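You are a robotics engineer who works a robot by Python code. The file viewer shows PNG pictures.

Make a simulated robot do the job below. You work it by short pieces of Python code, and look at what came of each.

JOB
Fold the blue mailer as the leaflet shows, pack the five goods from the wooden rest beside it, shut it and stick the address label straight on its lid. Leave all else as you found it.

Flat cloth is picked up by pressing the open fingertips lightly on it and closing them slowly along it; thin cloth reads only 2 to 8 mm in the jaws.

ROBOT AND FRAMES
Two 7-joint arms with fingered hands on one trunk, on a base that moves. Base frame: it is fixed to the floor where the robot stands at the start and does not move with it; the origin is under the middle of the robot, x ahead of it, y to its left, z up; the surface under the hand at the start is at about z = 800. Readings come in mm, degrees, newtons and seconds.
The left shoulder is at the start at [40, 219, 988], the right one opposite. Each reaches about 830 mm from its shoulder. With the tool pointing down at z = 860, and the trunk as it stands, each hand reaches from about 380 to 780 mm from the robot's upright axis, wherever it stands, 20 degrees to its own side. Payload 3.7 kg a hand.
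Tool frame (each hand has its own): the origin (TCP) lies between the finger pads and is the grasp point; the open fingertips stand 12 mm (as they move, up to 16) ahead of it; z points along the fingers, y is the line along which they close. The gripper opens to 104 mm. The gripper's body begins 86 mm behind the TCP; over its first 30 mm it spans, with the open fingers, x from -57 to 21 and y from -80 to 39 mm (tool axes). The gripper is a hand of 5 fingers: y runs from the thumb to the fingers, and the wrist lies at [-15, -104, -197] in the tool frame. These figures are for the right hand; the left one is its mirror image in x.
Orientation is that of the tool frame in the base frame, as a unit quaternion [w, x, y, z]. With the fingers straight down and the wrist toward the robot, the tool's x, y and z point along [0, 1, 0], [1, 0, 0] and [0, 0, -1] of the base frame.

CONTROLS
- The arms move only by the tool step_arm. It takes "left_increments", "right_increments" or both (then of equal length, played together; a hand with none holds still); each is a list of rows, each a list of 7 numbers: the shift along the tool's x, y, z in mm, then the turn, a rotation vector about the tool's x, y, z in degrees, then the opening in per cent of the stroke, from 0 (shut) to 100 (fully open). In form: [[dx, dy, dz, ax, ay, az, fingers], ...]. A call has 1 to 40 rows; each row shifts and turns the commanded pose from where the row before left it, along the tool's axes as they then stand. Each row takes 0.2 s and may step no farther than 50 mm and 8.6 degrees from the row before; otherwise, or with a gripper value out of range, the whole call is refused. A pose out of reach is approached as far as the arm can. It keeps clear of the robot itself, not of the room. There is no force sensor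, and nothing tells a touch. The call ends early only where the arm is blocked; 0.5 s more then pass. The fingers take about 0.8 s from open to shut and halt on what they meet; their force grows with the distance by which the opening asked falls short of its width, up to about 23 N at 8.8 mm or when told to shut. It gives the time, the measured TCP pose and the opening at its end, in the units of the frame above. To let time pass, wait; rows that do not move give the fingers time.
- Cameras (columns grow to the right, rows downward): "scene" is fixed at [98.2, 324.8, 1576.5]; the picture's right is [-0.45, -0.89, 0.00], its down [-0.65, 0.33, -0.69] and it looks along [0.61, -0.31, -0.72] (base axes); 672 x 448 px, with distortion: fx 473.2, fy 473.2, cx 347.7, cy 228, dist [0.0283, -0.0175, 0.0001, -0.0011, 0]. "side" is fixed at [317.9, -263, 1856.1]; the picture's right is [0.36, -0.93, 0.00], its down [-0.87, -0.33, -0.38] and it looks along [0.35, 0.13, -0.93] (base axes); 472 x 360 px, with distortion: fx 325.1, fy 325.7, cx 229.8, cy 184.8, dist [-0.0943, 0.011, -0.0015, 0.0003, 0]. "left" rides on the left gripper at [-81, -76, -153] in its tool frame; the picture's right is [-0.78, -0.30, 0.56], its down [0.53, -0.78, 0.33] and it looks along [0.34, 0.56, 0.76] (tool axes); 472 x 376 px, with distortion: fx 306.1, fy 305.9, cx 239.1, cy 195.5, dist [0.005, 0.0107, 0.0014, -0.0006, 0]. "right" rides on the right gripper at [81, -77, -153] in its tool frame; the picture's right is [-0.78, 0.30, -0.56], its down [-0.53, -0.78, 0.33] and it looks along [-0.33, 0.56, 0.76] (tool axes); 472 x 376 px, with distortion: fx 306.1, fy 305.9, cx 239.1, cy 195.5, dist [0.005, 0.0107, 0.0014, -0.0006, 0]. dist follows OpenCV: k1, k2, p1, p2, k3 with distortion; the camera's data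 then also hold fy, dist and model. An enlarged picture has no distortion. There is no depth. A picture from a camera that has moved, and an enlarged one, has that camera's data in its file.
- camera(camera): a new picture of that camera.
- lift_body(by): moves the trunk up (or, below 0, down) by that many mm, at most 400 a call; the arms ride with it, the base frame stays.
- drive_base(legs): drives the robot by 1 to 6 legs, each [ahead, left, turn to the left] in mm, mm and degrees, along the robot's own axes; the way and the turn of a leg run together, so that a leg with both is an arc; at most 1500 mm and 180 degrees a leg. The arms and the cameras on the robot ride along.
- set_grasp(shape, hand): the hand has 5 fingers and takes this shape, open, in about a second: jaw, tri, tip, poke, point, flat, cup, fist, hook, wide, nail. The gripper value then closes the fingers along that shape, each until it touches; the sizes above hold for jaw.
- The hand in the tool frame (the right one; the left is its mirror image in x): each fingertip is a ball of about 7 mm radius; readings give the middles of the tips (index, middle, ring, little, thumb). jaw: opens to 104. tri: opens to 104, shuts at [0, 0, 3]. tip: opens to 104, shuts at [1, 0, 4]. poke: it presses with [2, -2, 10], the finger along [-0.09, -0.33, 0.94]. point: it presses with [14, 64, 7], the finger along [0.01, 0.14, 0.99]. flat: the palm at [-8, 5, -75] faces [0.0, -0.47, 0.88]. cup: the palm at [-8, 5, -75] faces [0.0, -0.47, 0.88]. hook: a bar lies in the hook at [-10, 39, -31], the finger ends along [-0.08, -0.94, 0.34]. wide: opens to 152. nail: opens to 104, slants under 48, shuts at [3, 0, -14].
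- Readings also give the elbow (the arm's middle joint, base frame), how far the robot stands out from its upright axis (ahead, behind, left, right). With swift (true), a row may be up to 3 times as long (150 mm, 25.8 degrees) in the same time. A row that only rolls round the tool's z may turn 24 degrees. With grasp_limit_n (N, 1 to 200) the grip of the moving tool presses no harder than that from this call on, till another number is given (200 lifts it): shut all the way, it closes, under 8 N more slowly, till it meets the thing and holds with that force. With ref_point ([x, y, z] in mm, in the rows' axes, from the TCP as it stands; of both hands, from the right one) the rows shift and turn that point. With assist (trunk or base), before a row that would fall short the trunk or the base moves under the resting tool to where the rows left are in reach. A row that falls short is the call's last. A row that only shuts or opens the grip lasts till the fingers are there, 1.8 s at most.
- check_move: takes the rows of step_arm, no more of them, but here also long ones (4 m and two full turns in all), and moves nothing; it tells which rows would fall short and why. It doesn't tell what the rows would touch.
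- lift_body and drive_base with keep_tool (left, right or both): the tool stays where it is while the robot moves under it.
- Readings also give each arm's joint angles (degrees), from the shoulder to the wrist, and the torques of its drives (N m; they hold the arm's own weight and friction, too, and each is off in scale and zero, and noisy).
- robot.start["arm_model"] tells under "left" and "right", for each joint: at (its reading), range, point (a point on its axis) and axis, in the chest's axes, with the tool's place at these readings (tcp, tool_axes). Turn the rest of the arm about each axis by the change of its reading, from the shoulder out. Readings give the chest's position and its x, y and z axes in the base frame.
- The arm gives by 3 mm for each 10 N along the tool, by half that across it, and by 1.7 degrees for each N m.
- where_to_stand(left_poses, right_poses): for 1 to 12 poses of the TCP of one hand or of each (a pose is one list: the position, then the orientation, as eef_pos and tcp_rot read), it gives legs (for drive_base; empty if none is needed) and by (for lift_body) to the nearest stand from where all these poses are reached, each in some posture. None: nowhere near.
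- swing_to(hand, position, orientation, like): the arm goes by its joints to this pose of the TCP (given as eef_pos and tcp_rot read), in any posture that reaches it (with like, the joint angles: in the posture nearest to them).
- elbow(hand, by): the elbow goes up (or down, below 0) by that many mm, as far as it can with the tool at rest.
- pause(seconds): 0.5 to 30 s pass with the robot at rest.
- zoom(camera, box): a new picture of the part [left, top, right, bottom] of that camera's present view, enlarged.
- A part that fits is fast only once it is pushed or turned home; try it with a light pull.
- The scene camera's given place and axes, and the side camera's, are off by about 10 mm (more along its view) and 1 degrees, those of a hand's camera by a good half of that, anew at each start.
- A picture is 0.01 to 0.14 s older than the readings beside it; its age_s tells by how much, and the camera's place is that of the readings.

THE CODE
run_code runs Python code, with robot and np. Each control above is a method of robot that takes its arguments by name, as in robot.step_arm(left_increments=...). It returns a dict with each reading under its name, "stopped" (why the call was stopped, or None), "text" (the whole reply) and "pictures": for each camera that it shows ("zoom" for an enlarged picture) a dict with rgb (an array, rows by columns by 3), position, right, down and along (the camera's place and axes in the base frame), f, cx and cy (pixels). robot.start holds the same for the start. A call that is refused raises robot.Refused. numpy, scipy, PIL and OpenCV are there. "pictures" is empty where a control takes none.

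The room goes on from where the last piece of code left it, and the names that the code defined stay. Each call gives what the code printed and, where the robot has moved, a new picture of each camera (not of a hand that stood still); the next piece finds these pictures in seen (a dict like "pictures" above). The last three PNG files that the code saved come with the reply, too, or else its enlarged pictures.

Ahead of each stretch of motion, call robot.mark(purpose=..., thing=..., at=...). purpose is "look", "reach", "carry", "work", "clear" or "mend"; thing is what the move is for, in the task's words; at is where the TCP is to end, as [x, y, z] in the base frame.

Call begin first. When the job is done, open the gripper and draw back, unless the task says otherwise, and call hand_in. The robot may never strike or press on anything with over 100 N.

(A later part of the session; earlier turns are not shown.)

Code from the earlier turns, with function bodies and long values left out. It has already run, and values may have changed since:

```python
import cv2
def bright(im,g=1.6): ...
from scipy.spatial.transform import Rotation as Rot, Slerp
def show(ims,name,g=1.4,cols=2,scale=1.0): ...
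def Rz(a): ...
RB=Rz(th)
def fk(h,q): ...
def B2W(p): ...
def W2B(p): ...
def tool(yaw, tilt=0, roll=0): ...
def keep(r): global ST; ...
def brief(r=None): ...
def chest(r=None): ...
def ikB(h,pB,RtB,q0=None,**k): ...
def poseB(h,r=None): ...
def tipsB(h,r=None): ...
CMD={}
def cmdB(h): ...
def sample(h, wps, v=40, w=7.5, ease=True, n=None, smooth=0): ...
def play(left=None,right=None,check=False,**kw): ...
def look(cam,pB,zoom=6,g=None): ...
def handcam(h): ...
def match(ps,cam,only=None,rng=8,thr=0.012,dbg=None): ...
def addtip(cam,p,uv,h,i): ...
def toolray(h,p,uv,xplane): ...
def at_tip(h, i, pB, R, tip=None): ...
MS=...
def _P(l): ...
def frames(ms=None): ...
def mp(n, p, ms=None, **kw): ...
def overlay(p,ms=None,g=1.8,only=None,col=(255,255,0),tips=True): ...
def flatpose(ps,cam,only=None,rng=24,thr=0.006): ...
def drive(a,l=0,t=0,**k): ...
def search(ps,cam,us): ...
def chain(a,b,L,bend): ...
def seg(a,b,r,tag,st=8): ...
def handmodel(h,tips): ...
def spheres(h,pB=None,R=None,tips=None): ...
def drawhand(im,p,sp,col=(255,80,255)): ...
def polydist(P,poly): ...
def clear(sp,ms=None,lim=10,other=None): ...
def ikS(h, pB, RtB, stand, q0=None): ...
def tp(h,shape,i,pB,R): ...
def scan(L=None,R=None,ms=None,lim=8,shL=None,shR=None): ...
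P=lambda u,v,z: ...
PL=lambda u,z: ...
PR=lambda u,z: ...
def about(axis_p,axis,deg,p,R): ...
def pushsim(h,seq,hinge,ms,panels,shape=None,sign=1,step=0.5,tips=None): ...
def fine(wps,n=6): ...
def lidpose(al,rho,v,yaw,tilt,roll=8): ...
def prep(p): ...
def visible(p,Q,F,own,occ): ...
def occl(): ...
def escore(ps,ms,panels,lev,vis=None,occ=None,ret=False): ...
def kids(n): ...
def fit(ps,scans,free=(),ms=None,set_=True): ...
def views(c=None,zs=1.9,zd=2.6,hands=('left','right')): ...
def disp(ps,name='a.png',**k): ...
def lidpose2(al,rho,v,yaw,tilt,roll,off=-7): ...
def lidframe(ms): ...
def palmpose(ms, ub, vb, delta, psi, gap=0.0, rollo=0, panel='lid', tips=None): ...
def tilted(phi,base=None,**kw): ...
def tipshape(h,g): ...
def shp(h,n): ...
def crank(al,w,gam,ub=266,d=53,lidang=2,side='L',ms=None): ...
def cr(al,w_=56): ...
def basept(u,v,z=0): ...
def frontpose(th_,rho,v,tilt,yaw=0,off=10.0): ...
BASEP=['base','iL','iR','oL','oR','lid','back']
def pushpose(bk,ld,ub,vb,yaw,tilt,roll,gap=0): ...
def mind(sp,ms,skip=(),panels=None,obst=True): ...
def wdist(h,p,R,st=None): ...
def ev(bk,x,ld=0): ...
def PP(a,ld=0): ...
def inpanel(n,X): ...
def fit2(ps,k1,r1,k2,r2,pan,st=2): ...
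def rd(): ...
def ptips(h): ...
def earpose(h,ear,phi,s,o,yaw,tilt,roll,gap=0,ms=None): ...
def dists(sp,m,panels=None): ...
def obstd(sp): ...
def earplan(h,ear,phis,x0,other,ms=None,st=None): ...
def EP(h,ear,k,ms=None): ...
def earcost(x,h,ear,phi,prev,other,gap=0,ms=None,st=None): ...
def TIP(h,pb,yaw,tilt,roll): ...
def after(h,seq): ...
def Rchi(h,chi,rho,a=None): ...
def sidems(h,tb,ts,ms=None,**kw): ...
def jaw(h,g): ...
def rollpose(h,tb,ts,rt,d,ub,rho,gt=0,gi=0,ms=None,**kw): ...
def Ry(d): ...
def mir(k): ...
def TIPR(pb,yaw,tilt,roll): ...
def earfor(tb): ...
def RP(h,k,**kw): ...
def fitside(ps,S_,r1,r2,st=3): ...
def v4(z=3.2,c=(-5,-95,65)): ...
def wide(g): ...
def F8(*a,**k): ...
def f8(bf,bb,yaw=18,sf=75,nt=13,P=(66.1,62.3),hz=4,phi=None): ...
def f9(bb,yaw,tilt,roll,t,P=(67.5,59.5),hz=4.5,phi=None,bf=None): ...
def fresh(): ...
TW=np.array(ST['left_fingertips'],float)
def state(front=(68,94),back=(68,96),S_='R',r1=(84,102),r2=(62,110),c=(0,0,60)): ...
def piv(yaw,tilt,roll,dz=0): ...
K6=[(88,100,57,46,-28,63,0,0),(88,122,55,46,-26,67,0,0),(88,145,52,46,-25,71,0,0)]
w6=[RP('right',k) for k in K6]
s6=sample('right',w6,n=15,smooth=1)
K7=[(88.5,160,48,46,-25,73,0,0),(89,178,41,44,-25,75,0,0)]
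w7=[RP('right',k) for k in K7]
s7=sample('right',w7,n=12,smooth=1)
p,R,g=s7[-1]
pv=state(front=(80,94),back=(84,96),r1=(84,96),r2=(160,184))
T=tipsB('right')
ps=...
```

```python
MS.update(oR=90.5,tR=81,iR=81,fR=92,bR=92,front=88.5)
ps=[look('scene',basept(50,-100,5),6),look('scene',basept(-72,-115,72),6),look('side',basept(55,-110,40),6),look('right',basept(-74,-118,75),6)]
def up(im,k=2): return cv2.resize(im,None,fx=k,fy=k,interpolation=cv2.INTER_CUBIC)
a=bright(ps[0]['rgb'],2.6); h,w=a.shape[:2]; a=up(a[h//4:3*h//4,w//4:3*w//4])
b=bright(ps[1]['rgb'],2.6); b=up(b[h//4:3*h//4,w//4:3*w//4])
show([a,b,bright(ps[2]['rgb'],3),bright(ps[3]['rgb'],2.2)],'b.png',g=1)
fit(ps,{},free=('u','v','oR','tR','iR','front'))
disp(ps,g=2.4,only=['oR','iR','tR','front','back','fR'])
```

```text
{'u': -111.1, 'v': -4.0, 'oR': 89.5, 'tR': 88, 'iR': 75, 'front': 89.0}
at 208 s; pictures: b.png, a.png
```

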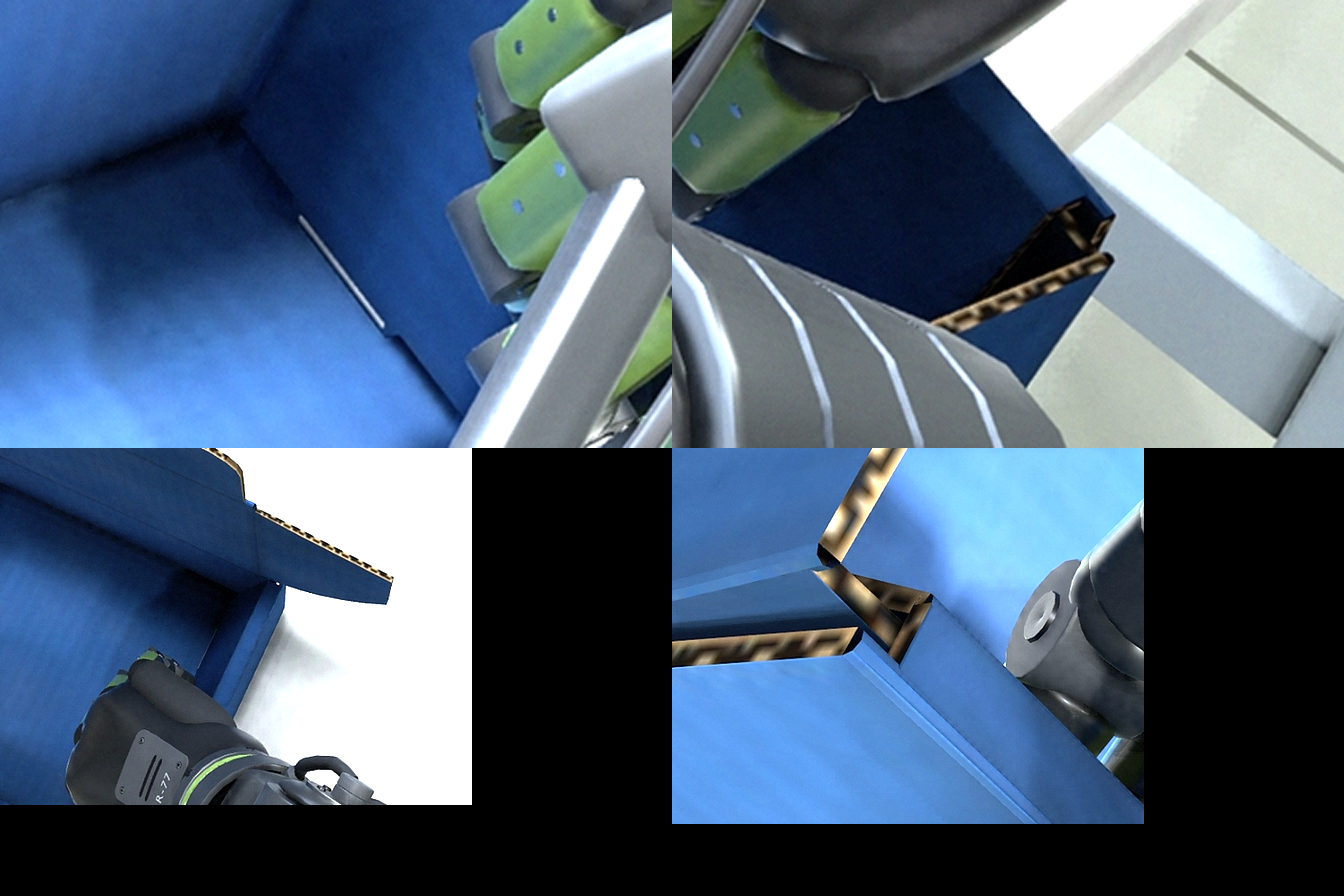

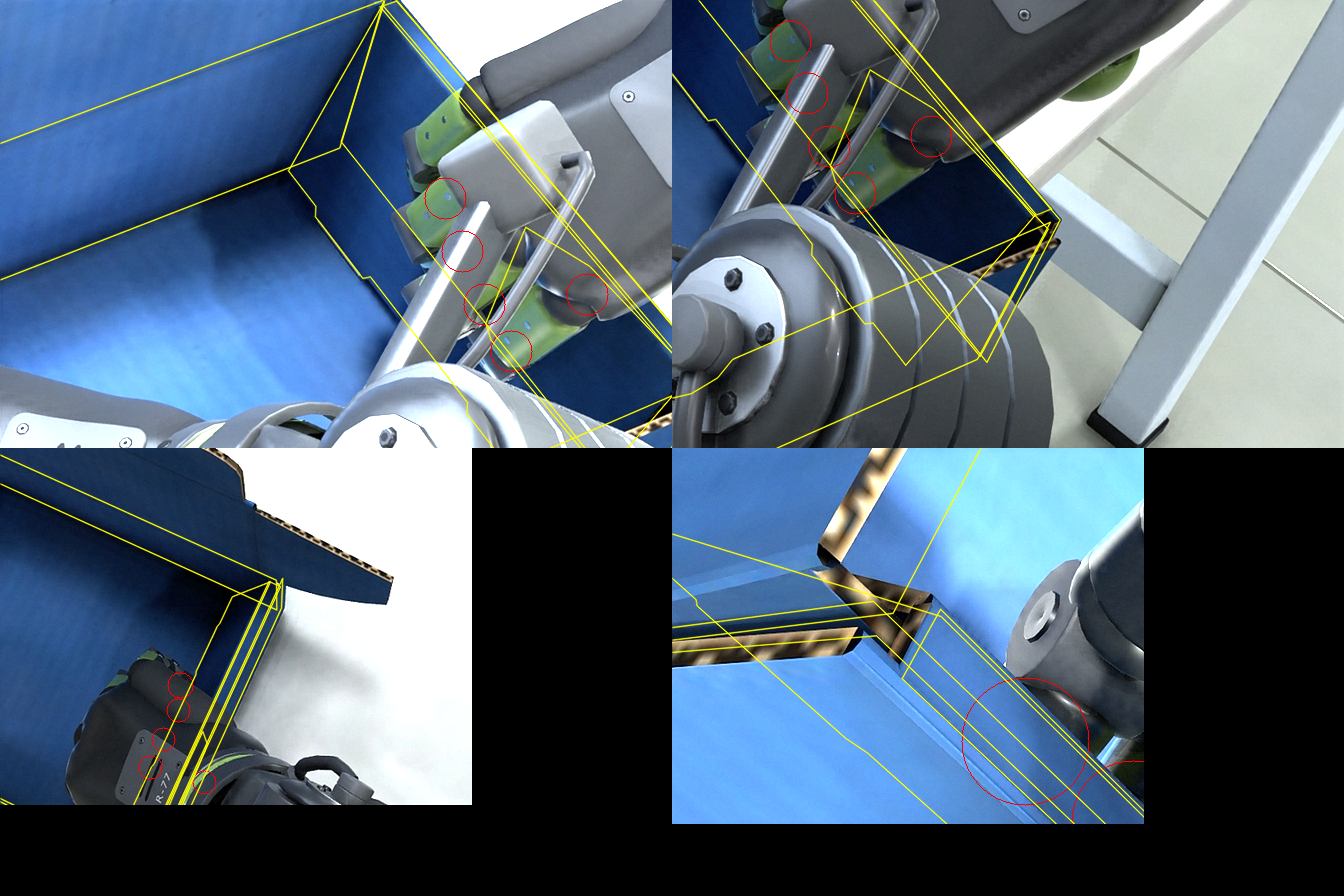

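```python
pv=views(c=basept(0,0,50),zs=2.0,zd=2.8); MS.update(front=85.5,v=-2.5,tR=82,iR=81,oR=90); fit(pv,{},free=('u','v','a'))
for k in [(89,158,42,58,-24,78,0,0),(89,158,36,64,-24,80,0,0),(89,168,33,64,-24,80,0,0),(89,178,27,62,-24,80,0,0)]:
    p,R,g,m,chi=rollpose('right',*k); t=jaw('right',g)
    print(k[:4],p.round(1),round(g,1),round(chi),inpanel('base',p+R@t[0]),inpanel('base',p+R@t[1]),inpanel('base',p+R@t[4]),{k:v for k,v in clear(spheres('right',p,R,t),m,9,spheres('left')).items() if k[-1]!='3'},ikB('right',p,R)[0].round(0))
```

```text
{'u': -111.2, 'v': -4.5, 'a': -15.6}
(89, 158, 42, 58) [-164.1 -102.9   38.7] 30.3 192 [-29.7 -88.1  28.8] [-13.  -87.3  32.3] [ -24.  -132.4   41.1] {'oR:t2': 5.2, 'tR:t2': 6.2} [ 67.  43. -85. 112.  62. -61.  -9.]
(89, 158, 36, 64) [-163.7 -101.9   32.9] 32.3 191 [-29.8 -85.7  23.3] [-12.9 -85.1  26.2] [ -24.  -132.3   35.1] {'oR:t1': 8.2, 'oR:t2': 5.2, 'tR:t1': 8.1, 'tR:t2': 6.2} [ 66.  43. -85. 110.  65. -59. -10.]
(89, 168, 33, 64) [-164.9 -106.2   28.6] 23.5 198 [-29.8 -95.8  18. ] [-13.  -94.9  20.8] [ -24.  -132.2   32.1] {'fR:t1': 8.7, 'fR:t2': 7.4, 'oR:t1': 3.0, 'oR:t2': 1.7, 'tR:t1': 2.9, 'tR:t2': 2.5, 'iR:t1': 7.5, 'iR:t2': 8.3} [ 68.  40. -86. 108.  64. -65.  -9.]
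(89, 178, 27, 62) [-166.4 -111.5   25. ] 11.8 196 [ -29.8 -106.7   16.6] [ -13.  -105.9   19.4] [ -24.  -132.1   26.1] {'fR:t1': 8.8, 'oR:t1': 2.7, 'oR:t2': 4.2, 'tR:t1': 3.1, 'tR:t2': 5.5, 'iR:t1': 8.7} [ 67.  42. -86. 109.  64. -63.  -9.]
at 208 s; pictures: 721_zoom.png, 722_zoom.png
```

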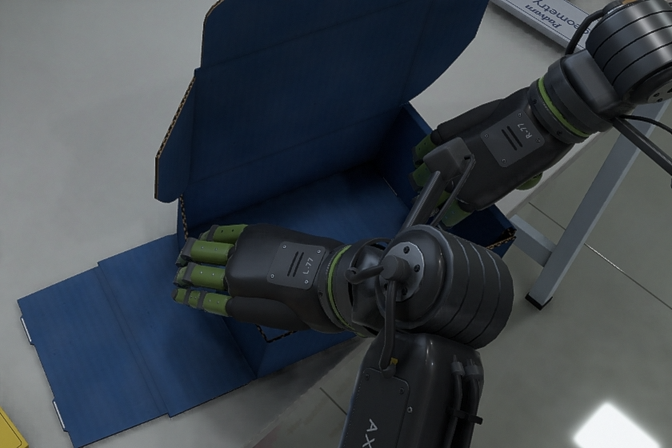

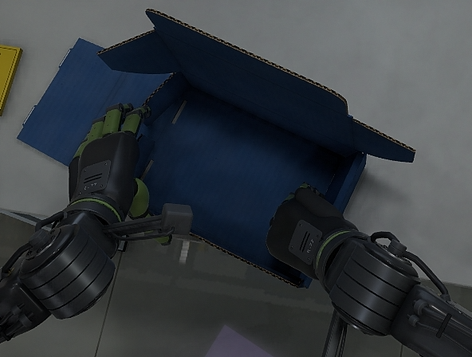

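```python
sa=sample('right',[RP('right',k) for k in [(89,157,45,46,-24,76,0.5,0),(89,157,36,65,-24,80,0.5,0)]],n=5)
with after('right',sa):
    sb=sample('right',[RP('right',k) for k in [(89,168,31,65,-24,80,0,0),(89,178,23,62,-24,80,0,0)]],n=11,smooth=1)
p,R,g=sb[-1]
robot.mark(purpose='work',thing='tabs of the right inner side panel',at=B2W(p).tolist())
play(right=sa); print(np.array(ST['right_fingertips']).round(1).tolist())
play(right=sb+[(p,R,4),(p,R,0)]); brief(); print(np.array(ST['right_fingertips']).round(1).tolist())
ps=[look('scene',basept(40,-110,20),6),look('side',basept(30,-110,40),6),look('right',basept(-40,-118,45),1.2),look('right',basept(-74,-118,70),3)]
show([bright(p['rgb'],2.4) for p in ps],'b.png',g=1)
```

```text
right at [-165.2 -102.1   31. ] err [-1.7 -0.6 -1.7] ang [0.1 0.  0.3] gap 35.0
[[5.5, 26.0, 3.6], [-11.4, 25.8, 4.7], [-27.9, 25.7, 0.4], [-42.8, 27.9, -11.7], [-0.4, -26.5, 2.8]]
right at [-168.3 -109.6   25.7] err [-1.7  2.3  2.6] ang [ 0.2 -0.1  0.2] gap 13.3
left B [-127.7   91.9   60.3] gap 131.0 wide q [29.0, 21.0, -46.0, 118.0, 2.0, -100.0, 76.0] tq [10.5, -0.09, 2.14, 3.52, -0.46, 0.1, 0.14]
right B [-168.3 -109.6   25.7] gap 13.3 jaw q [64.0, 47.0, -84.0, 112.0, 64.0, -54.0, -12.0] tq [10.79, 1.97, 2.86, 1.46, -0.17, -0.84, 0.0]
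t 213.5 base [-34.1, -153.8, 11.6] chest [-29.2, -148.8, 1174.6]
[[5.8, 11.0, 2.6], [-10.9, 11.5, 1.8], [-28.1, 11.9, -0.7], [-42.0, 10.0, -12.2], [-0.7, -8.3, 1.7]]
at 213 s; pictures: scene, right, side, b.png
```

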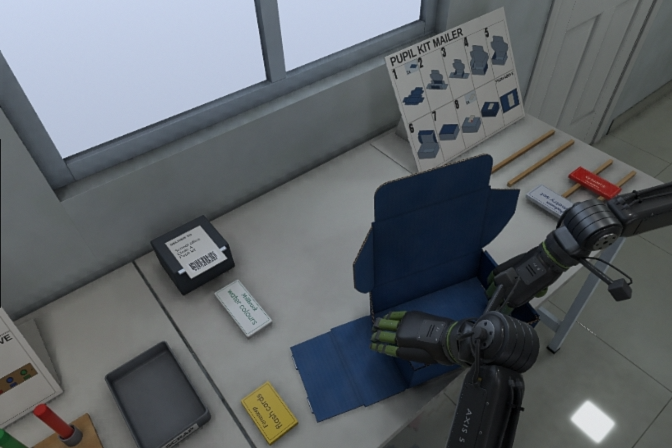

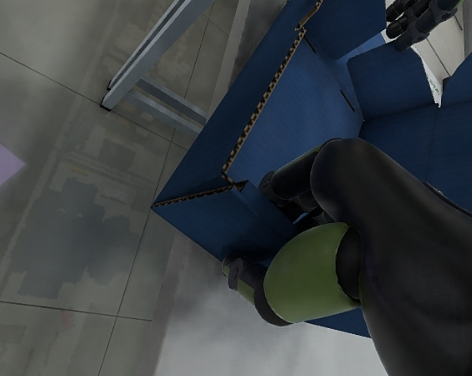

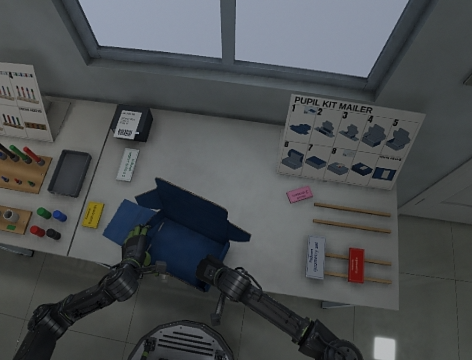

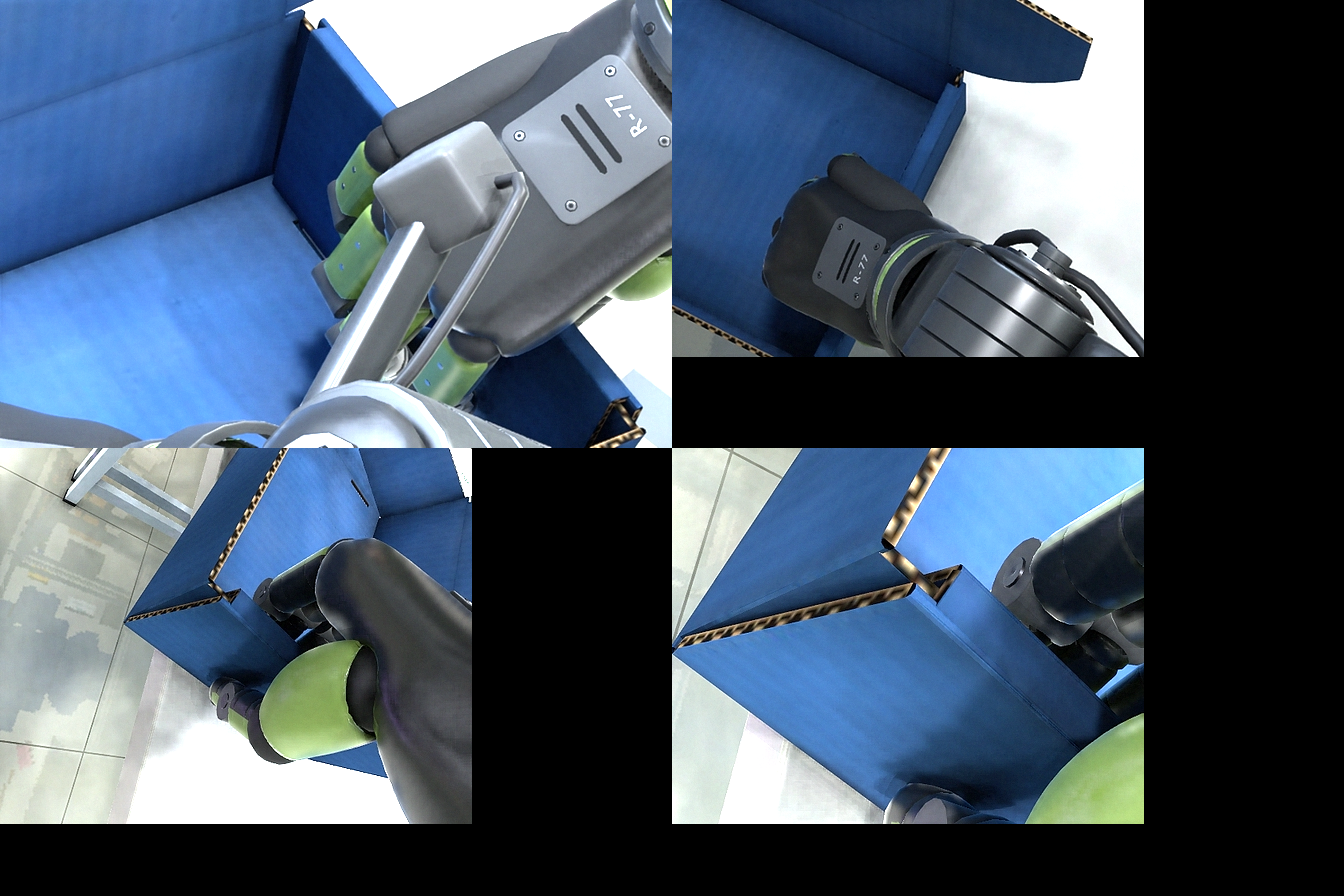

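```python
MS.update(tR=89,iR=89,back=83,front=83)
pv=views(c=basept(0,0,60),zs=2.0,zd=2.8); fit(pv,{'front':(76,92),'back':(76,92,['back','lid','wR','wL','tuck']),'bL':(55,110)},free=('u','v','a','lid','fL'))
ps=[look('scene',basept(40,-110,20),6),look('side',basept(30,-110,40),6),look('left',basept(10,130,60),2.2),look('right',basept(-74,-118,70),3)]
fit(ps,{},free=('oR','tR','iR'))
T=tipsB('left'); print('idx',inpanel('bL',T[0]),'mid',inpanel('bL',T[1]),'thumb',inpanel('front',T[4]))
T=tipsB('right'); print('index in iR',inpanel('iR',T[0]),'thumb in oR',inpanel('oR',T[4]))
a=bright(look('scene',basept(42,-114,3),6)['rgb'],2.6); h,w=a.shape[:2]; a=up(a[h//3:2*h//3,w//3:2*w//3],3)
show([a,bright(ps[2]['rgb'],2)],'b.png',g=1); disp(pv,g=2.0)
```

```text
{'front': 86.2, 'back': 83.5, 'bL': 72.2, 'u': -109.9, 'v': -0.4, 'a': -16.7, 'lid': 1.8, 'fL': 90.5}
{'oR': 90.2, 'tR': 85.8, 'iR': 87}
idx [141.8 192.   15. ] mid [135.7 205.    4.8] thumb [-144.6   35.9  -16.3]
index in iR [ -30.2 -265.7    1.3] thumb in oR [ -23.5 -148.9   -7.8]
at 213 s; pictures: b.png, a.png
```

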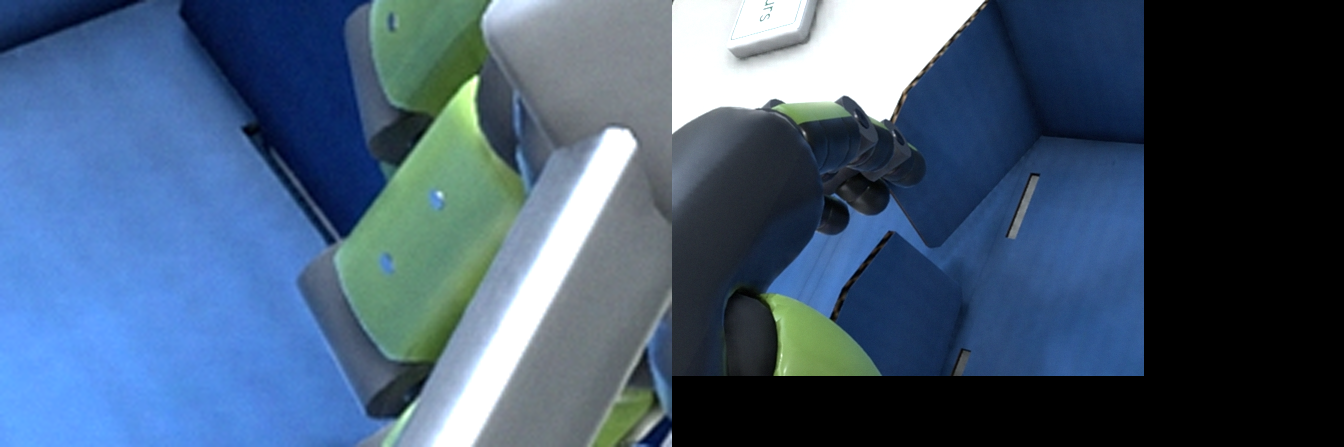

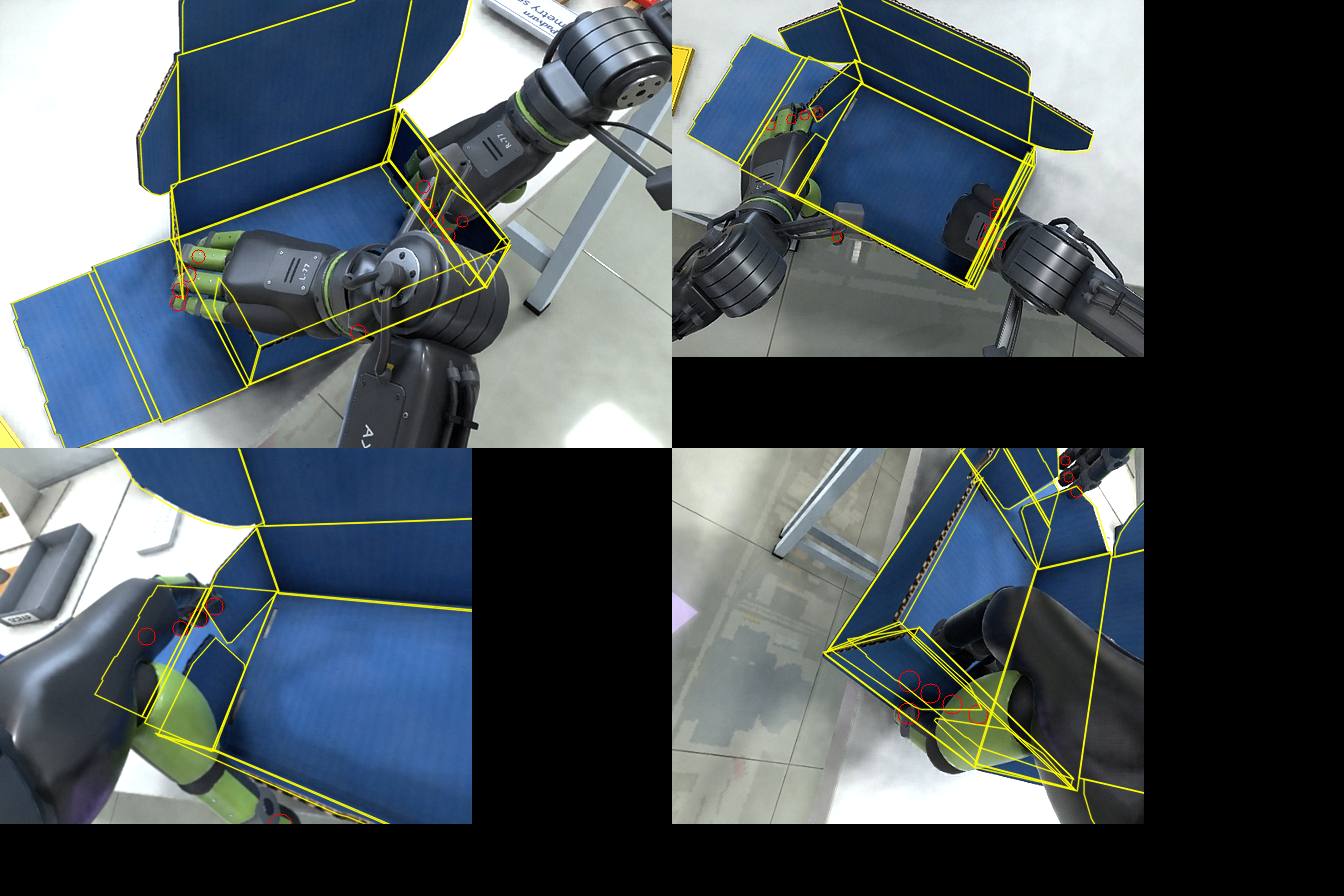

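```python
MS.update(front=82.5,oR=90,tR=88,iR=89,fR=90,bR=90,lid=0.5)
mT={**MS,'u':-123.,'v':0.,'a':9.}
# right: carry the box
pr,Rr,_=cmdB('right'); pm=poseB('right')[0]
def boxmove(p,R,m0,m1):
    Q=Rz(np.radians(m1['a']-m0['a'])); return np.array([m1['u'],m1['v'],0])+Q@(p-[m0['u'],m0['v'],0]),Q@R
N=11; w=np.r_[0.4,np.ones(N-2),0.4]; f=np.cumsum(w)/w.sum()
mseq=[{**MS,**{k:MS[k]+(mT[k]-MS[k])*x for k in('u','v','a')}} for x in f]
sR=[(pr,Rr,0)]*3+[(pm+[0,0,1],Rr,0)]+[boxmove(pm+[0,0,1],Rr,MS,m)+(0,) for m in mseq]
print('left panel corner v max',max(mp('iL',(s*74,287,0),m)[1] for m in mseq for s in(1,-1)), sR[-1][0], ikB('right',sR[-1][0],sR[-1][1]))
# left: to the front of the table
RL0=Rchi('left',40,10,9.); tl=jaw('left',100)
idx0=mp('iL',(-100,274,-24),mT); preL=(idx0-RL0@tl[0],RL0,86); print(preL[0])
pl,Rl,_=cmdB('left'); pl=poseB('left')[0]; sl=Slerp([0,1],Rot.from_matrix([Rl,RL0])); print(np.degrees(Rot.from_matrix(Rl.T@RL0).magnitude()))
wl=[(pl+[-6,0,40],Rl,86),(pl+[-50,25,78],sl(0.12).as_matrix(),86),(np.array([-270,170,105.]),sl(0.45).as_matrix(),86),(np.array([-300,205,20.]),sl(0.8).as_matrix(),86),preL]
sL=sample('left',wl,v=38,w=8,smooth=1); print(len(sL),len(sR))
mm=[MS]*4+mseq
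for i,(p,R,g) in enumerate(sL):
    j=min(i,len(sR)-1); print(p.round(0),int(wdist('left',p,R)),clear(spheres('left',p,R,TW),mm[j],16,spheres('right',sR[j][0],sR[j][1])))
play(left=sL,right=sR,check=True)
```

```text
left panel corner v max 295.9458396868855 [-128.4 -123.8   26.7] (array([ 63.1,  42.7, -77.5,  94.9,  89. , -60.7, -59.1]), np.float64(0.0032788943371640763))
[-261.1  214.7  -67. ]
92.00416245165826
15 15
[-132.   93.   82.] 342 {'front:t3': 7.0}
[-146.   99.  106.] 316 {}
[-167.  111.  125.] 277 {}
[-191.  124.  130.] 241 {}
[-214.  138.  125.] 219 {}
[-236.  151.  117.] 212 {}
[-257.  163.  107.] 221 {}
[-272.  174.   93.] 248 {}
[-281.  182.   75.] 286 {}
[-288.  190.   55.] 329 {}
[-293.  198.   35.] 374 {}
[-293.  205.   11.] 423 {}
[-283.  209.  -19.] 477 {}
[-270.  212.  -47.] 530 {}
[-261.  215.  -67.] 562 {}
left hand would fall short: row 5, 6, 7, 8, 9, 10 (row 5: joint 4 at its end (1 is at the shoulder); short by 18.0 mm and 5.0 degrees; another posture of the arm reaches the last pose; with assist the robot looks for a place from which the rows are in reach)
left fingertips at the last pose, as now bent (base frame): [[227.0, 168.0, 786.0], [227.0, 181.0, 774.0], [223.0, 190.0, 761.0], [204.0, 192.0, 743.0], [266.0, 68.0, 688.0]]
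right fingertips at the last pose, as now bent (base frame): [[441.0, -175.0, 823.0], [456.0, -168.0, 827.0], [470.0, -162.0, 831.0], [482.0, -157.0, 846.0], [453.0, -190.0, 828.0]]
at 213 s; pictures: scene, side
```

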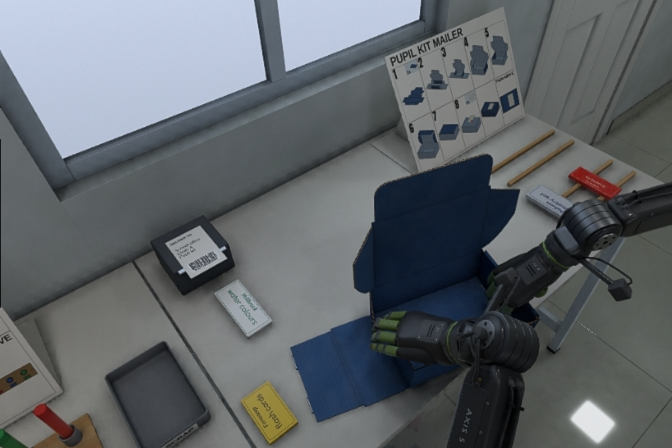

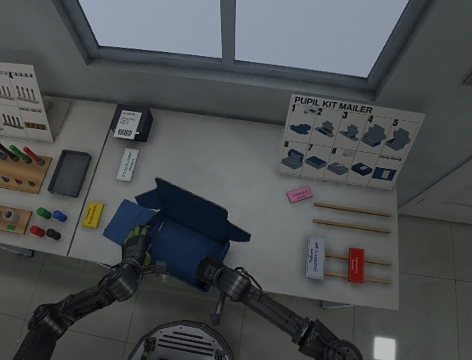

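```python
wl=[(pl+[-10,0,28],sl(0.06).as_matrix(),86),(np.array([-185,118,88.]),sl(0.3).as_matrix(),86),(np.array([-255,170,58.]),sl(0.6).as_matrix(),86),(np.array([-298,203,-5.]),sl(0.85).as_matrix(),86),preL]
sL=sample('left',wl,v=38,w=7,smooth=1)
sR=[(pr,Rr,0)]*5+[(pm+[0,0,1],Rr,0)]+[boxmove(pm+[0,0,1],Rr,MS,m)+(0,) for m in mseq]; mm=[MS]*6+mseq; print(len(sL),len(sR))
for i,(p,R,g) in enumerate(sL):
    j=min(i,len(sR)-1); print(p.round(0),int(wdist('left',p,R)),clear(spheres('left',p,R,TW),mm[j],16,spheres('right',sR[j][0],sR[j][1])))
play(left=sL,right=sR,check=True)
```

```text
15 17
[-135.   93.   76.] 336 {'front:t3': 6.5}
[-147.   98.   85.] 311 {}
[-161.  105.   88.] 291 {}
[-175.  113.   88.] 278 {}
[-190.  123.   85.] 272 {}
[-207.  134.   79.] 275 {}
[-223.  146.   72.] 285 {}
[-240.  159.   64.] 302 {}
[-255.  170.   54.] 326 {}
[-269.  180.   38.] 359 {}
[-281.  190.   20.] 397 {}
[-289.  199.    0.] 437 {}
[-284.  206.  -24.] 484 {}
[-272.  211.  -49.] 532 {}
[-261.  215.  -67.] 562 {}
left hand would fall short: row 14, 15 (row 14: joint 6, 7 at its end (1 is at the shoulder); short by 28.0 mm and 6.0 degrees; another posture of the arm reaches the last pose; with assist the robot looks for a place from which the rows are in reach)
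left fingertips at the last pose, as now bent (base frame): [[227.0, 168.0, 786.0], [227.0, 180.0, 774.0], [223.0, 190.0, 761.0], [204.0, 192.0, 743.0], [266.0, 68.0, 688.0]]
right fingertips at the last pose, as now bent (base frame): [[441.0, -175.0, 823.0], [456.0, -168.0, 827.0], [470.0, -162.0, 831.0], [482.0, -157.0, 846.0], [453.0, -190.0, 828.0]]
at 213 s; pictures: scene, side
```

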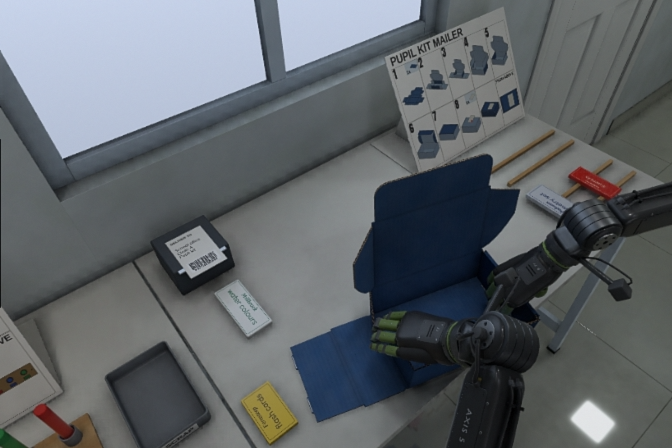

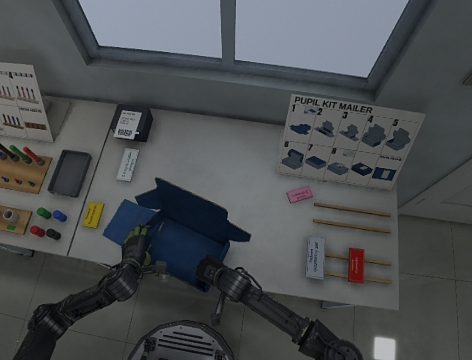

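```python
q=np.array(ST['left_joint angles'])
for p,R,g in sL: q,e=ikB('left',p,R,q); print(p.round(0),q.round(0),round(float(e),1))
print(ikB('left',preL[0],preL[1],[-17,-8,-10,61,33,86,31]))
```

```text
[-135.   93.   76.] [  28.   21.  -46.  122.   -1. -101.   78.] 0.0
[-147.   98.   85.] [  24.   22.  -47.  127.   -9. -100.   80.] 0.0
[-161.  105.   88.] [ 18.  24. -49. 132. -19. -97.  83.] 0.0
[-175.  113.   88.] [ 12.  26. -51. 134. -29. -92.  88.] 0.0
[-190.  123.   85.] [  6.  29. -53. 135. -40. -88.  94.] 0.0
[-207.  134.   79.] [  1.  32. -55. 135. -52. -84. 103.] 0.0
[-223.  146.   72.] [ -4.  35. -58. 132. -63. -82. 114.] 0.0
[-240.  159.   64.] [ -8.  37. -60. 129. -74. -82. 125.] 0.0
[-255.  170.   54.] [-11.  37. -61. 123. -84. -84. 135.] 0.0
[-269.  180.   38.] [-13.  36. -61. 116. -92. -88. 146.] 0.0
[-281.  190.   20.] [-14.  34. -62. 107. -99. -92. 156.] 0.0
[-289.  199.    0.] [ -13.   31.  -62.   96. -103.  -98.  165.] 0.0
[-284.  206.  -24.] [   2.   29.  -81.   84.  -92. -115.  172.] 3.8
[-272.  211.  -49.] [   2.   25.  -77.   77.  -93. -115.  172.] 30.3
[-261.  215.  -67.] [   3.   23.  -76.   72.  -92. -115.  172.] 47.6
(array([-14.2,  -5.1,  -9.8,  53.8,  31.7,  90.8,  29.3]), np.float64(0.0009357023839894325))
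at 213 s; pictures: none, as the robot has not moved
```

```python
def fkB(h,q):
    c,Rc=chest(); p,R,_,_=fk(h,q); return W2B(c+Rc@p),RB.T@Rc@R
def jpath(h,qs,g,v=40,w=8):
    from scipy.interpolate import PchipInterpolator
    qs=np.array(qs,float); f=PchipInterpolator(np.linspace(0,1,len(qs)),qs); T=np.linspace(0,1,200); P=[fkB(h,f(t)) for t in T]
    return [(p,R,g) for p,R in P]
q0=np.array(ST['left_joint angles']); qT=ikB('left',preL[0],preL[1],[-17,-8,-10,61,33,86,31])[0]
Rm=tool(-25,22,-5); qa=ikB('left',np.array([-165,135,112.]),tool(8,8,-10),q0)[0]
qb=ikB('left',np.array([-235,200,92.]),tool(-45,32,0),[10,45,-50,118,20,-30,20])[0]
qc=ikB('left',np.array([-290,215,20.]),Rchi('left',95,25,9.),[-10,30,-40,100,30,50,0])[0]
for q in(q0,qa,qb,qc,qT): print(q.round(0))
P=jpath('left',[q0,qa,qb,qc,qT],86); d0=poseB('left')[0]-P[0][0]; dR=poseB('left')[1]@P[0][1].T
P=[(p+d0*(1-i/199),R,g) for i,(p,R,g) in enumerate(P)]
sL=sample('left',P[6::6]+[preL],v=40,w=8.2); print(len(sL))
sR=[(pr,Rr,0)]*8+[(pm+[0,0,1],Rr,0)]+[boxmove(pm+[0,0,1],Rr,MS,m)+(0,) for m in mseq]; mm=[MS]*9+mseq
for i,(p,R,g) in enumerate(sL):
    j=min(i,len(sR)-1); print(p.round(0),int(wdist('left',p,R)),clear(spheres('left',p,R,TW),mm[j],16,spheres('right',sR[j][0],sR[j][1])))
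play(left=sL,right=sR,check=True)
```

```text
[  29.   21.  -46.  118.    2. -100.   76.]
[ 29.  36. -42. 135.  14. -95.  66.]
[-26.  79. -10. 132.  28.  -3.  30.]
[-28.  34. -28.  90.  27.  76. -15.]
[-14.  -5. -10.  54.  32.  91.  29.]
29
[-137.   83.   74.] 339 {'front:t3': 8.3, 'fL:m3': 10.5, 'fL:r3': 14.5}
[-157.   87.  102.] 302 {}
[-165.  121.  111.] 281 {}
[-166.  157.  100.] 280 {}
[-173.  189.   79.] 280 {}
[-186.  219.   59.] 282 {}
[-200.  236.   50.] 283 {}
[-211.  240.   50.] 284 {}
[-220.  235.   55.] 285 {}
[-227.  226.   64.] 287 {}
[-232.  213.   76.] 289 {}
[-234.  199.   93.] 291 {}
[-235.  188.  107.] 297 {}
[-235.  183.  117.] 307 {}
[-235.  183.  121.] 323 {}
[-236.  189.  119.] 341 {}
[-241.  198.  110.] 362 {}
[-248.  206.   96.] 384 {}
[-259.  213.   76.] 408 {}
[-274.  216.   52.] 433 {}
[-289.  215.   21.] 460 {}
[-296.  213.   -7.] 485 {}
[-295.  212.  -26.] 505 {}
[-289.  211.  -38.] 521 {}
[-282.  212.  -47.] 534 {}
[-275.  212.  -53.] 544 {}
[-269.  213.  -59.] 552 {}
[-263.  214.  -64.] 559 {}
[-261.  215.  -67.] 562 {}
every row is in reach
left fingertips at the last pose, as now bent (base frame): [[228.0, 169.0, 786.0], [227.0, 181.0, 774.0], [223.0, 190.0, 761.0], [204.0, 192.0, 743.0], [266.0, 69.0, 688.0]]
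right fingertips at the last pose, as now bent (base frame): [[441.0, -175.0, 823.0], [456.0, -168.0, 827.0], [470.0, -162.0, 831.0], [482.0, -157.0, 846.0], [453.0, -190.0, 828.0]]
at 213 s; pictures: scene, side
```

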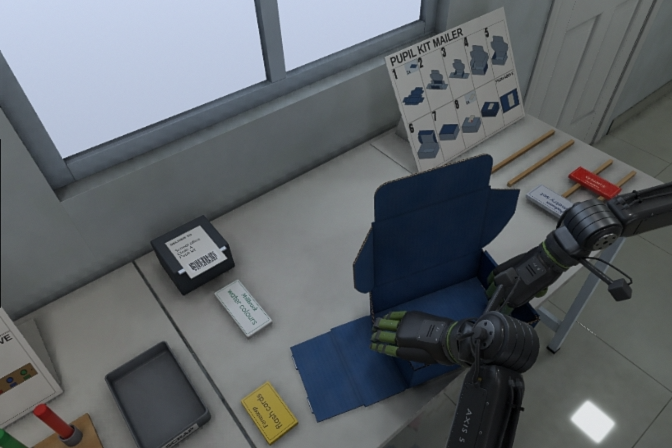

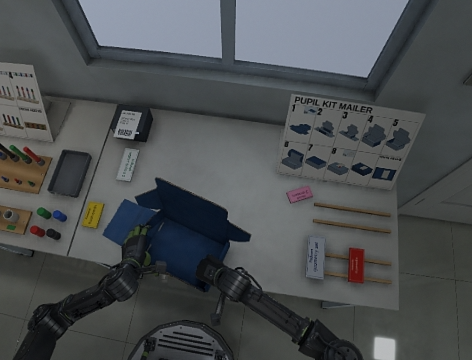

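```python
wl=[(pl+[-8,0,30],tool(21,4,-12),86),(np.array([-170,135,112.]),tool(0,11,-9),86),(np.array([-228,195,100.]),tool(-45,32,0),86),(np.array([-288,215,25.]),Rchi('left',95,25,9.),86),preL]
sL=sample('left',wl,v=40,w=8.3,smooth=2); print(len(sL))
for i,(p,R,g) in enumerate(sL):
    j=min(i,len(sR)-1); print(p.round(0),int(wdist('left',p,R)),clear(spheres('left',p,R,TW),mm[j],16,spheres('right',sR[j][0],sR[j][1])))
play(left=sL,right=sR,check=True)
```

```text
25
[-135.   97.   78.] 337 {'front:t3': 10.2}
[-145.  106.   93.] 314 {}
[-157.  119.  103.] 291 {}
[-169.  133.  108.] 273 {}
[-180.  145.  109.] 259 {}
[-190.  155.  108.] 253 {}
[-200.  166.  106.] 254 {}
[-210.  176.  104.] 262 {}
[-219.  185.  101.] 275 {}
[-229.  193.   96.] 289 {}
[-237.  198.   88.] 292 {}
[-245.  201.   79.] 304 {}
[-253.  203.   69.] 324 {}
[-261.  206.   59.] 349 {}
[-269.  209.   49.] 378 {}
[-276.  211.   39.] 409 {}
[-282.  213.   29.] 442 {}
[-284.  214.   17.] 468 {}
[-282.  215.    5.] 487 {}
[-278.  215.   -8.] 505 {}
[-274.  215.  -21.] 521 {}
[-271.  215.  -34.] 535 {}
[-267.  215.  -47.] 547 {}
[-264.  215.  -58.] 555 {}
[-261.  215.  -67.] 562 {}
every row is in reach
left fingertips at the last pose, as now bent (base frame): [[227.0, 169.0, 786.0], [227.0, 181.0, 774.0], [223.0, 190.0, 761.0], [204.0, 192.0, 743.0], [266.0, 69.0, 688.0]]
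right fingertips at the last pose, as now bent (base frame): [[441.0, -175.0, 823.0], [456.0, -168.0, 827.0], [470.0, -162.0, 831.0], [482.0, -157.0, 846.0], [453.0, -190.0, 828.0]]
at 213 s; pictures: scene, side
```

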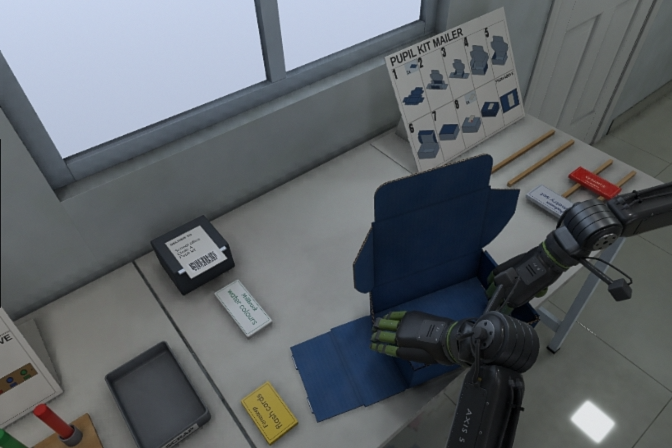

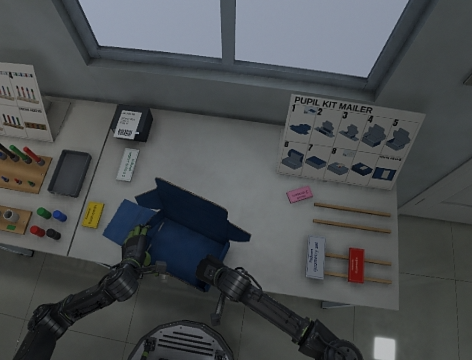

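```python
robot.mark(purpose='carry',thing='mailer',at=B2W(sR[-1][0]).tolist())
play(left=sL,right=sR)
keep(robot.set_grasp(shape='jaw',hand='left')); CMD['left'][2]=100; brief()
MS.update(u=-123,v=0,a=8)
pv=views(c=basept(0,40,50),zs=1.9,zd=2.6)
best=max(((escore([prep(p) for p in pv[:2]],{**MS,'a':a,'u':float(mp('base',(25,120,0),{**MS,'u':-128.4,'v':-123.8,'a':a})[0]),'v':float(mp('base',(25,120,0),{**MS,'u':-128.4,'v':-123.8,'a':a})[1])},BASEP,1),a) for a in np.arange(0,12,0.5))); a=best[1]; c=mp('base',(25,120,0),{**MS,'u':-128.4,'v':-123.8,'a':a}); MS.update(a=a,u=c[0],v=c[1]); print(MS['a'],c)
fit(pv,{'u':(c[0]-8,c[0]+8,BASEP),'v':(c[1]-8,c[1]+8,BASEP)},free=('u','v','a')); fit(pv,{'front':(76,90),'back':(76,90,['back','lid','wR','wL','tuck']),'bL':(60,95),'fL':(70,100)},free=('u','v','a','lid','wL')); disp(pv,g=2.0)
```

```text
left at [-262.2  214.1  -67.3] err [-1.1 -0.7 -0.3] ang [-0.1 -0.2  0.2] gap 131.1
right at [-130.9 -124.7   27.8] err [-2.5 -1.   1.1] ang [ 0.3 -0.  -0.2] gap 8.3
left B [-262.   213.8  -67.7] gap 98.0 jaw q [-13.0, -1.0, -18.0, 54.0, 40.0, 94.0, 26.0] tq [1.35, -1.64, -2.14, 3.35, -0.35, 0.44, 0.11]
right B [-131.  -124.7   27.7] gap 8.3 jaw q [68.0, 44.0, -84.0, 96.0, 92.0, -57.0, -59.0] tq [13.85, 0.26, 5.11, 1.77, -0.2, 0.13, -0.13]
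t 219.8 base [-34.1, -153.8, 11.5] chest [-30.6, -151.3, 1174.2]
0.0 [-103.4   -3.8    0. ]
Traceback (most recent call last):
  File "code140", line 7, in <module>
    fit(pv,{'u':(c[0]-8,c[0]+8,BASEP),'v':(c[1]-8,c[1]+8,BASEP)},free=('u','v','a')); fit(pv,{'front':(76,90),'back':(76,90,['back','lid','wR','wL','tuck']),'bL':(60,95),'fL':(70,100)},free=('u','v','a','lid','wL')); disp(pv,g=2.0)
    ~~~^^^^^^^^^^^^^^^^^^^^^^^^^^^^^^^^^^^^^^^^^^^^^^^^^^^^^^^^^^^^^^^^^^^^^^^^^^^^^
  File "code48", line 50, in fit
    ms=dict(ms or MS); occ=occl(); ps=[p if 'G' in p else prep(p) for p in ps]
                           ~~~~^^
  File "code48", line 31, in occl
    s=spheres(h); P.append(s[0]); r.append(s[1]); J=fkB(h,ST[h+'_joint angles'])[2]
                                                    ~~~~~~~~~~~~~~~~~~~~~~~~~~~~^^^
IndexError: tuple index out of range
at 220 s; pictures: scene, right, left, side, 751_zoom.png, 752_zoom.png
```

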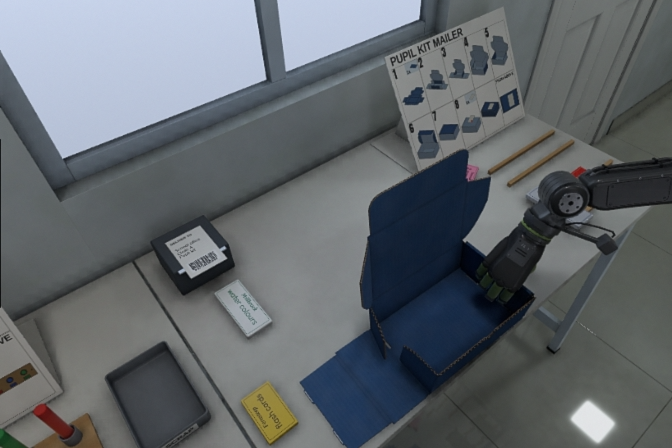

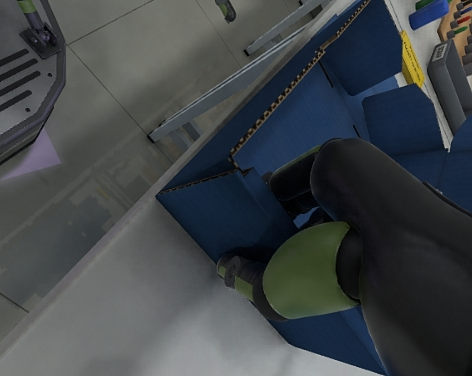

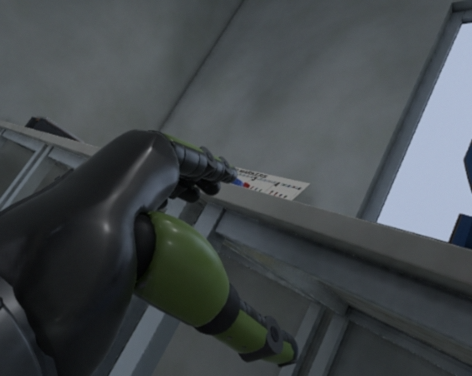

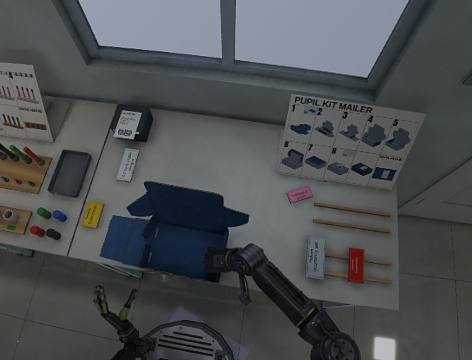

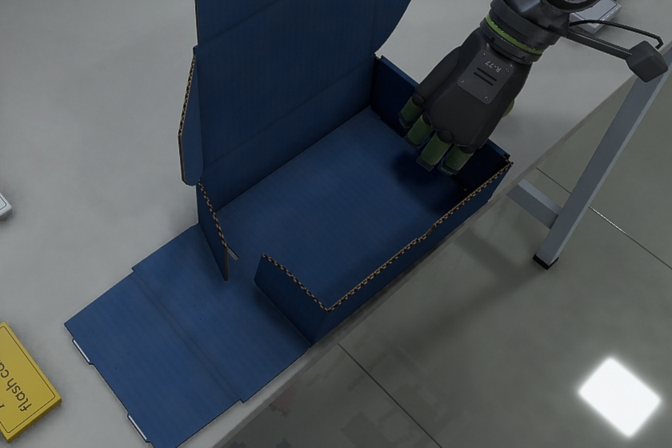

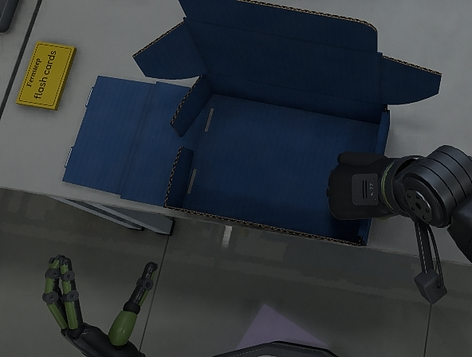

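```python
def fkB(h,q):
    c,Rc=chest(); p,R,P,_=fk(h,q); return W2B(c+Rc@p),RB.T@Rc@R,np.array([W2B(c+Rc@x) for x in P])
MS.update(u=-104,v=-4,a=0)
pv=views(c=basept(0,40,50),zs=1.9,zd=2.6)
for _ in range(2): fit(pv,{'a':(MS['a']-4,MS['a']+4,BASEP),'u':(MS['u']-8,MS['u']+8,BASEP),'v':(MS['v']-8,MS['v']+8,BASEP)},free=('u','v','a'))
fit(pv,{'front':(76,90),'back':(76,90,['back','lid','wR','wL','tuck']),'bL':(60,95),'fL':(70,100)},free=('u','v','a','lid','wL','oR')); disp(pv,g=2.0)
print([inpanel('base',x) for x in tipsB('right')]); print(np.array(ST['right_fingertips']).round(1).tolist())
```

```text
{'a': -1.4, 'u': -104.0, 'v': -6.5}
{'a': -1.4, 'u': -104.0, 'v': -6.5}
{'front': 83.0, 'back': 84.5, 'bL': 71.8, 'fL': 89.0, 'u': -103.7, 'v': -6.6, 'a': -1.4, 'lid': 0.5, 'wL': 39.8, 'oR': 90.2}
[array([ -32.3, -109.7,   21. ]), array([ -16.5, -108.8,   27.1]), array([   0.2, -109. ,   33.9]), array([  12.7, -100. ,   46.2]), array([ -24.6, -128.5,   27.1])]
[[6.8, 11.2, 4.2], [-9.6, 8.2, 1.3], [-26.8, 3.9, -2.1], [-42.9, 8.7, -12.4], [2.4, -9.4, 1.4]]
at 220 s; pictures: a.png
```

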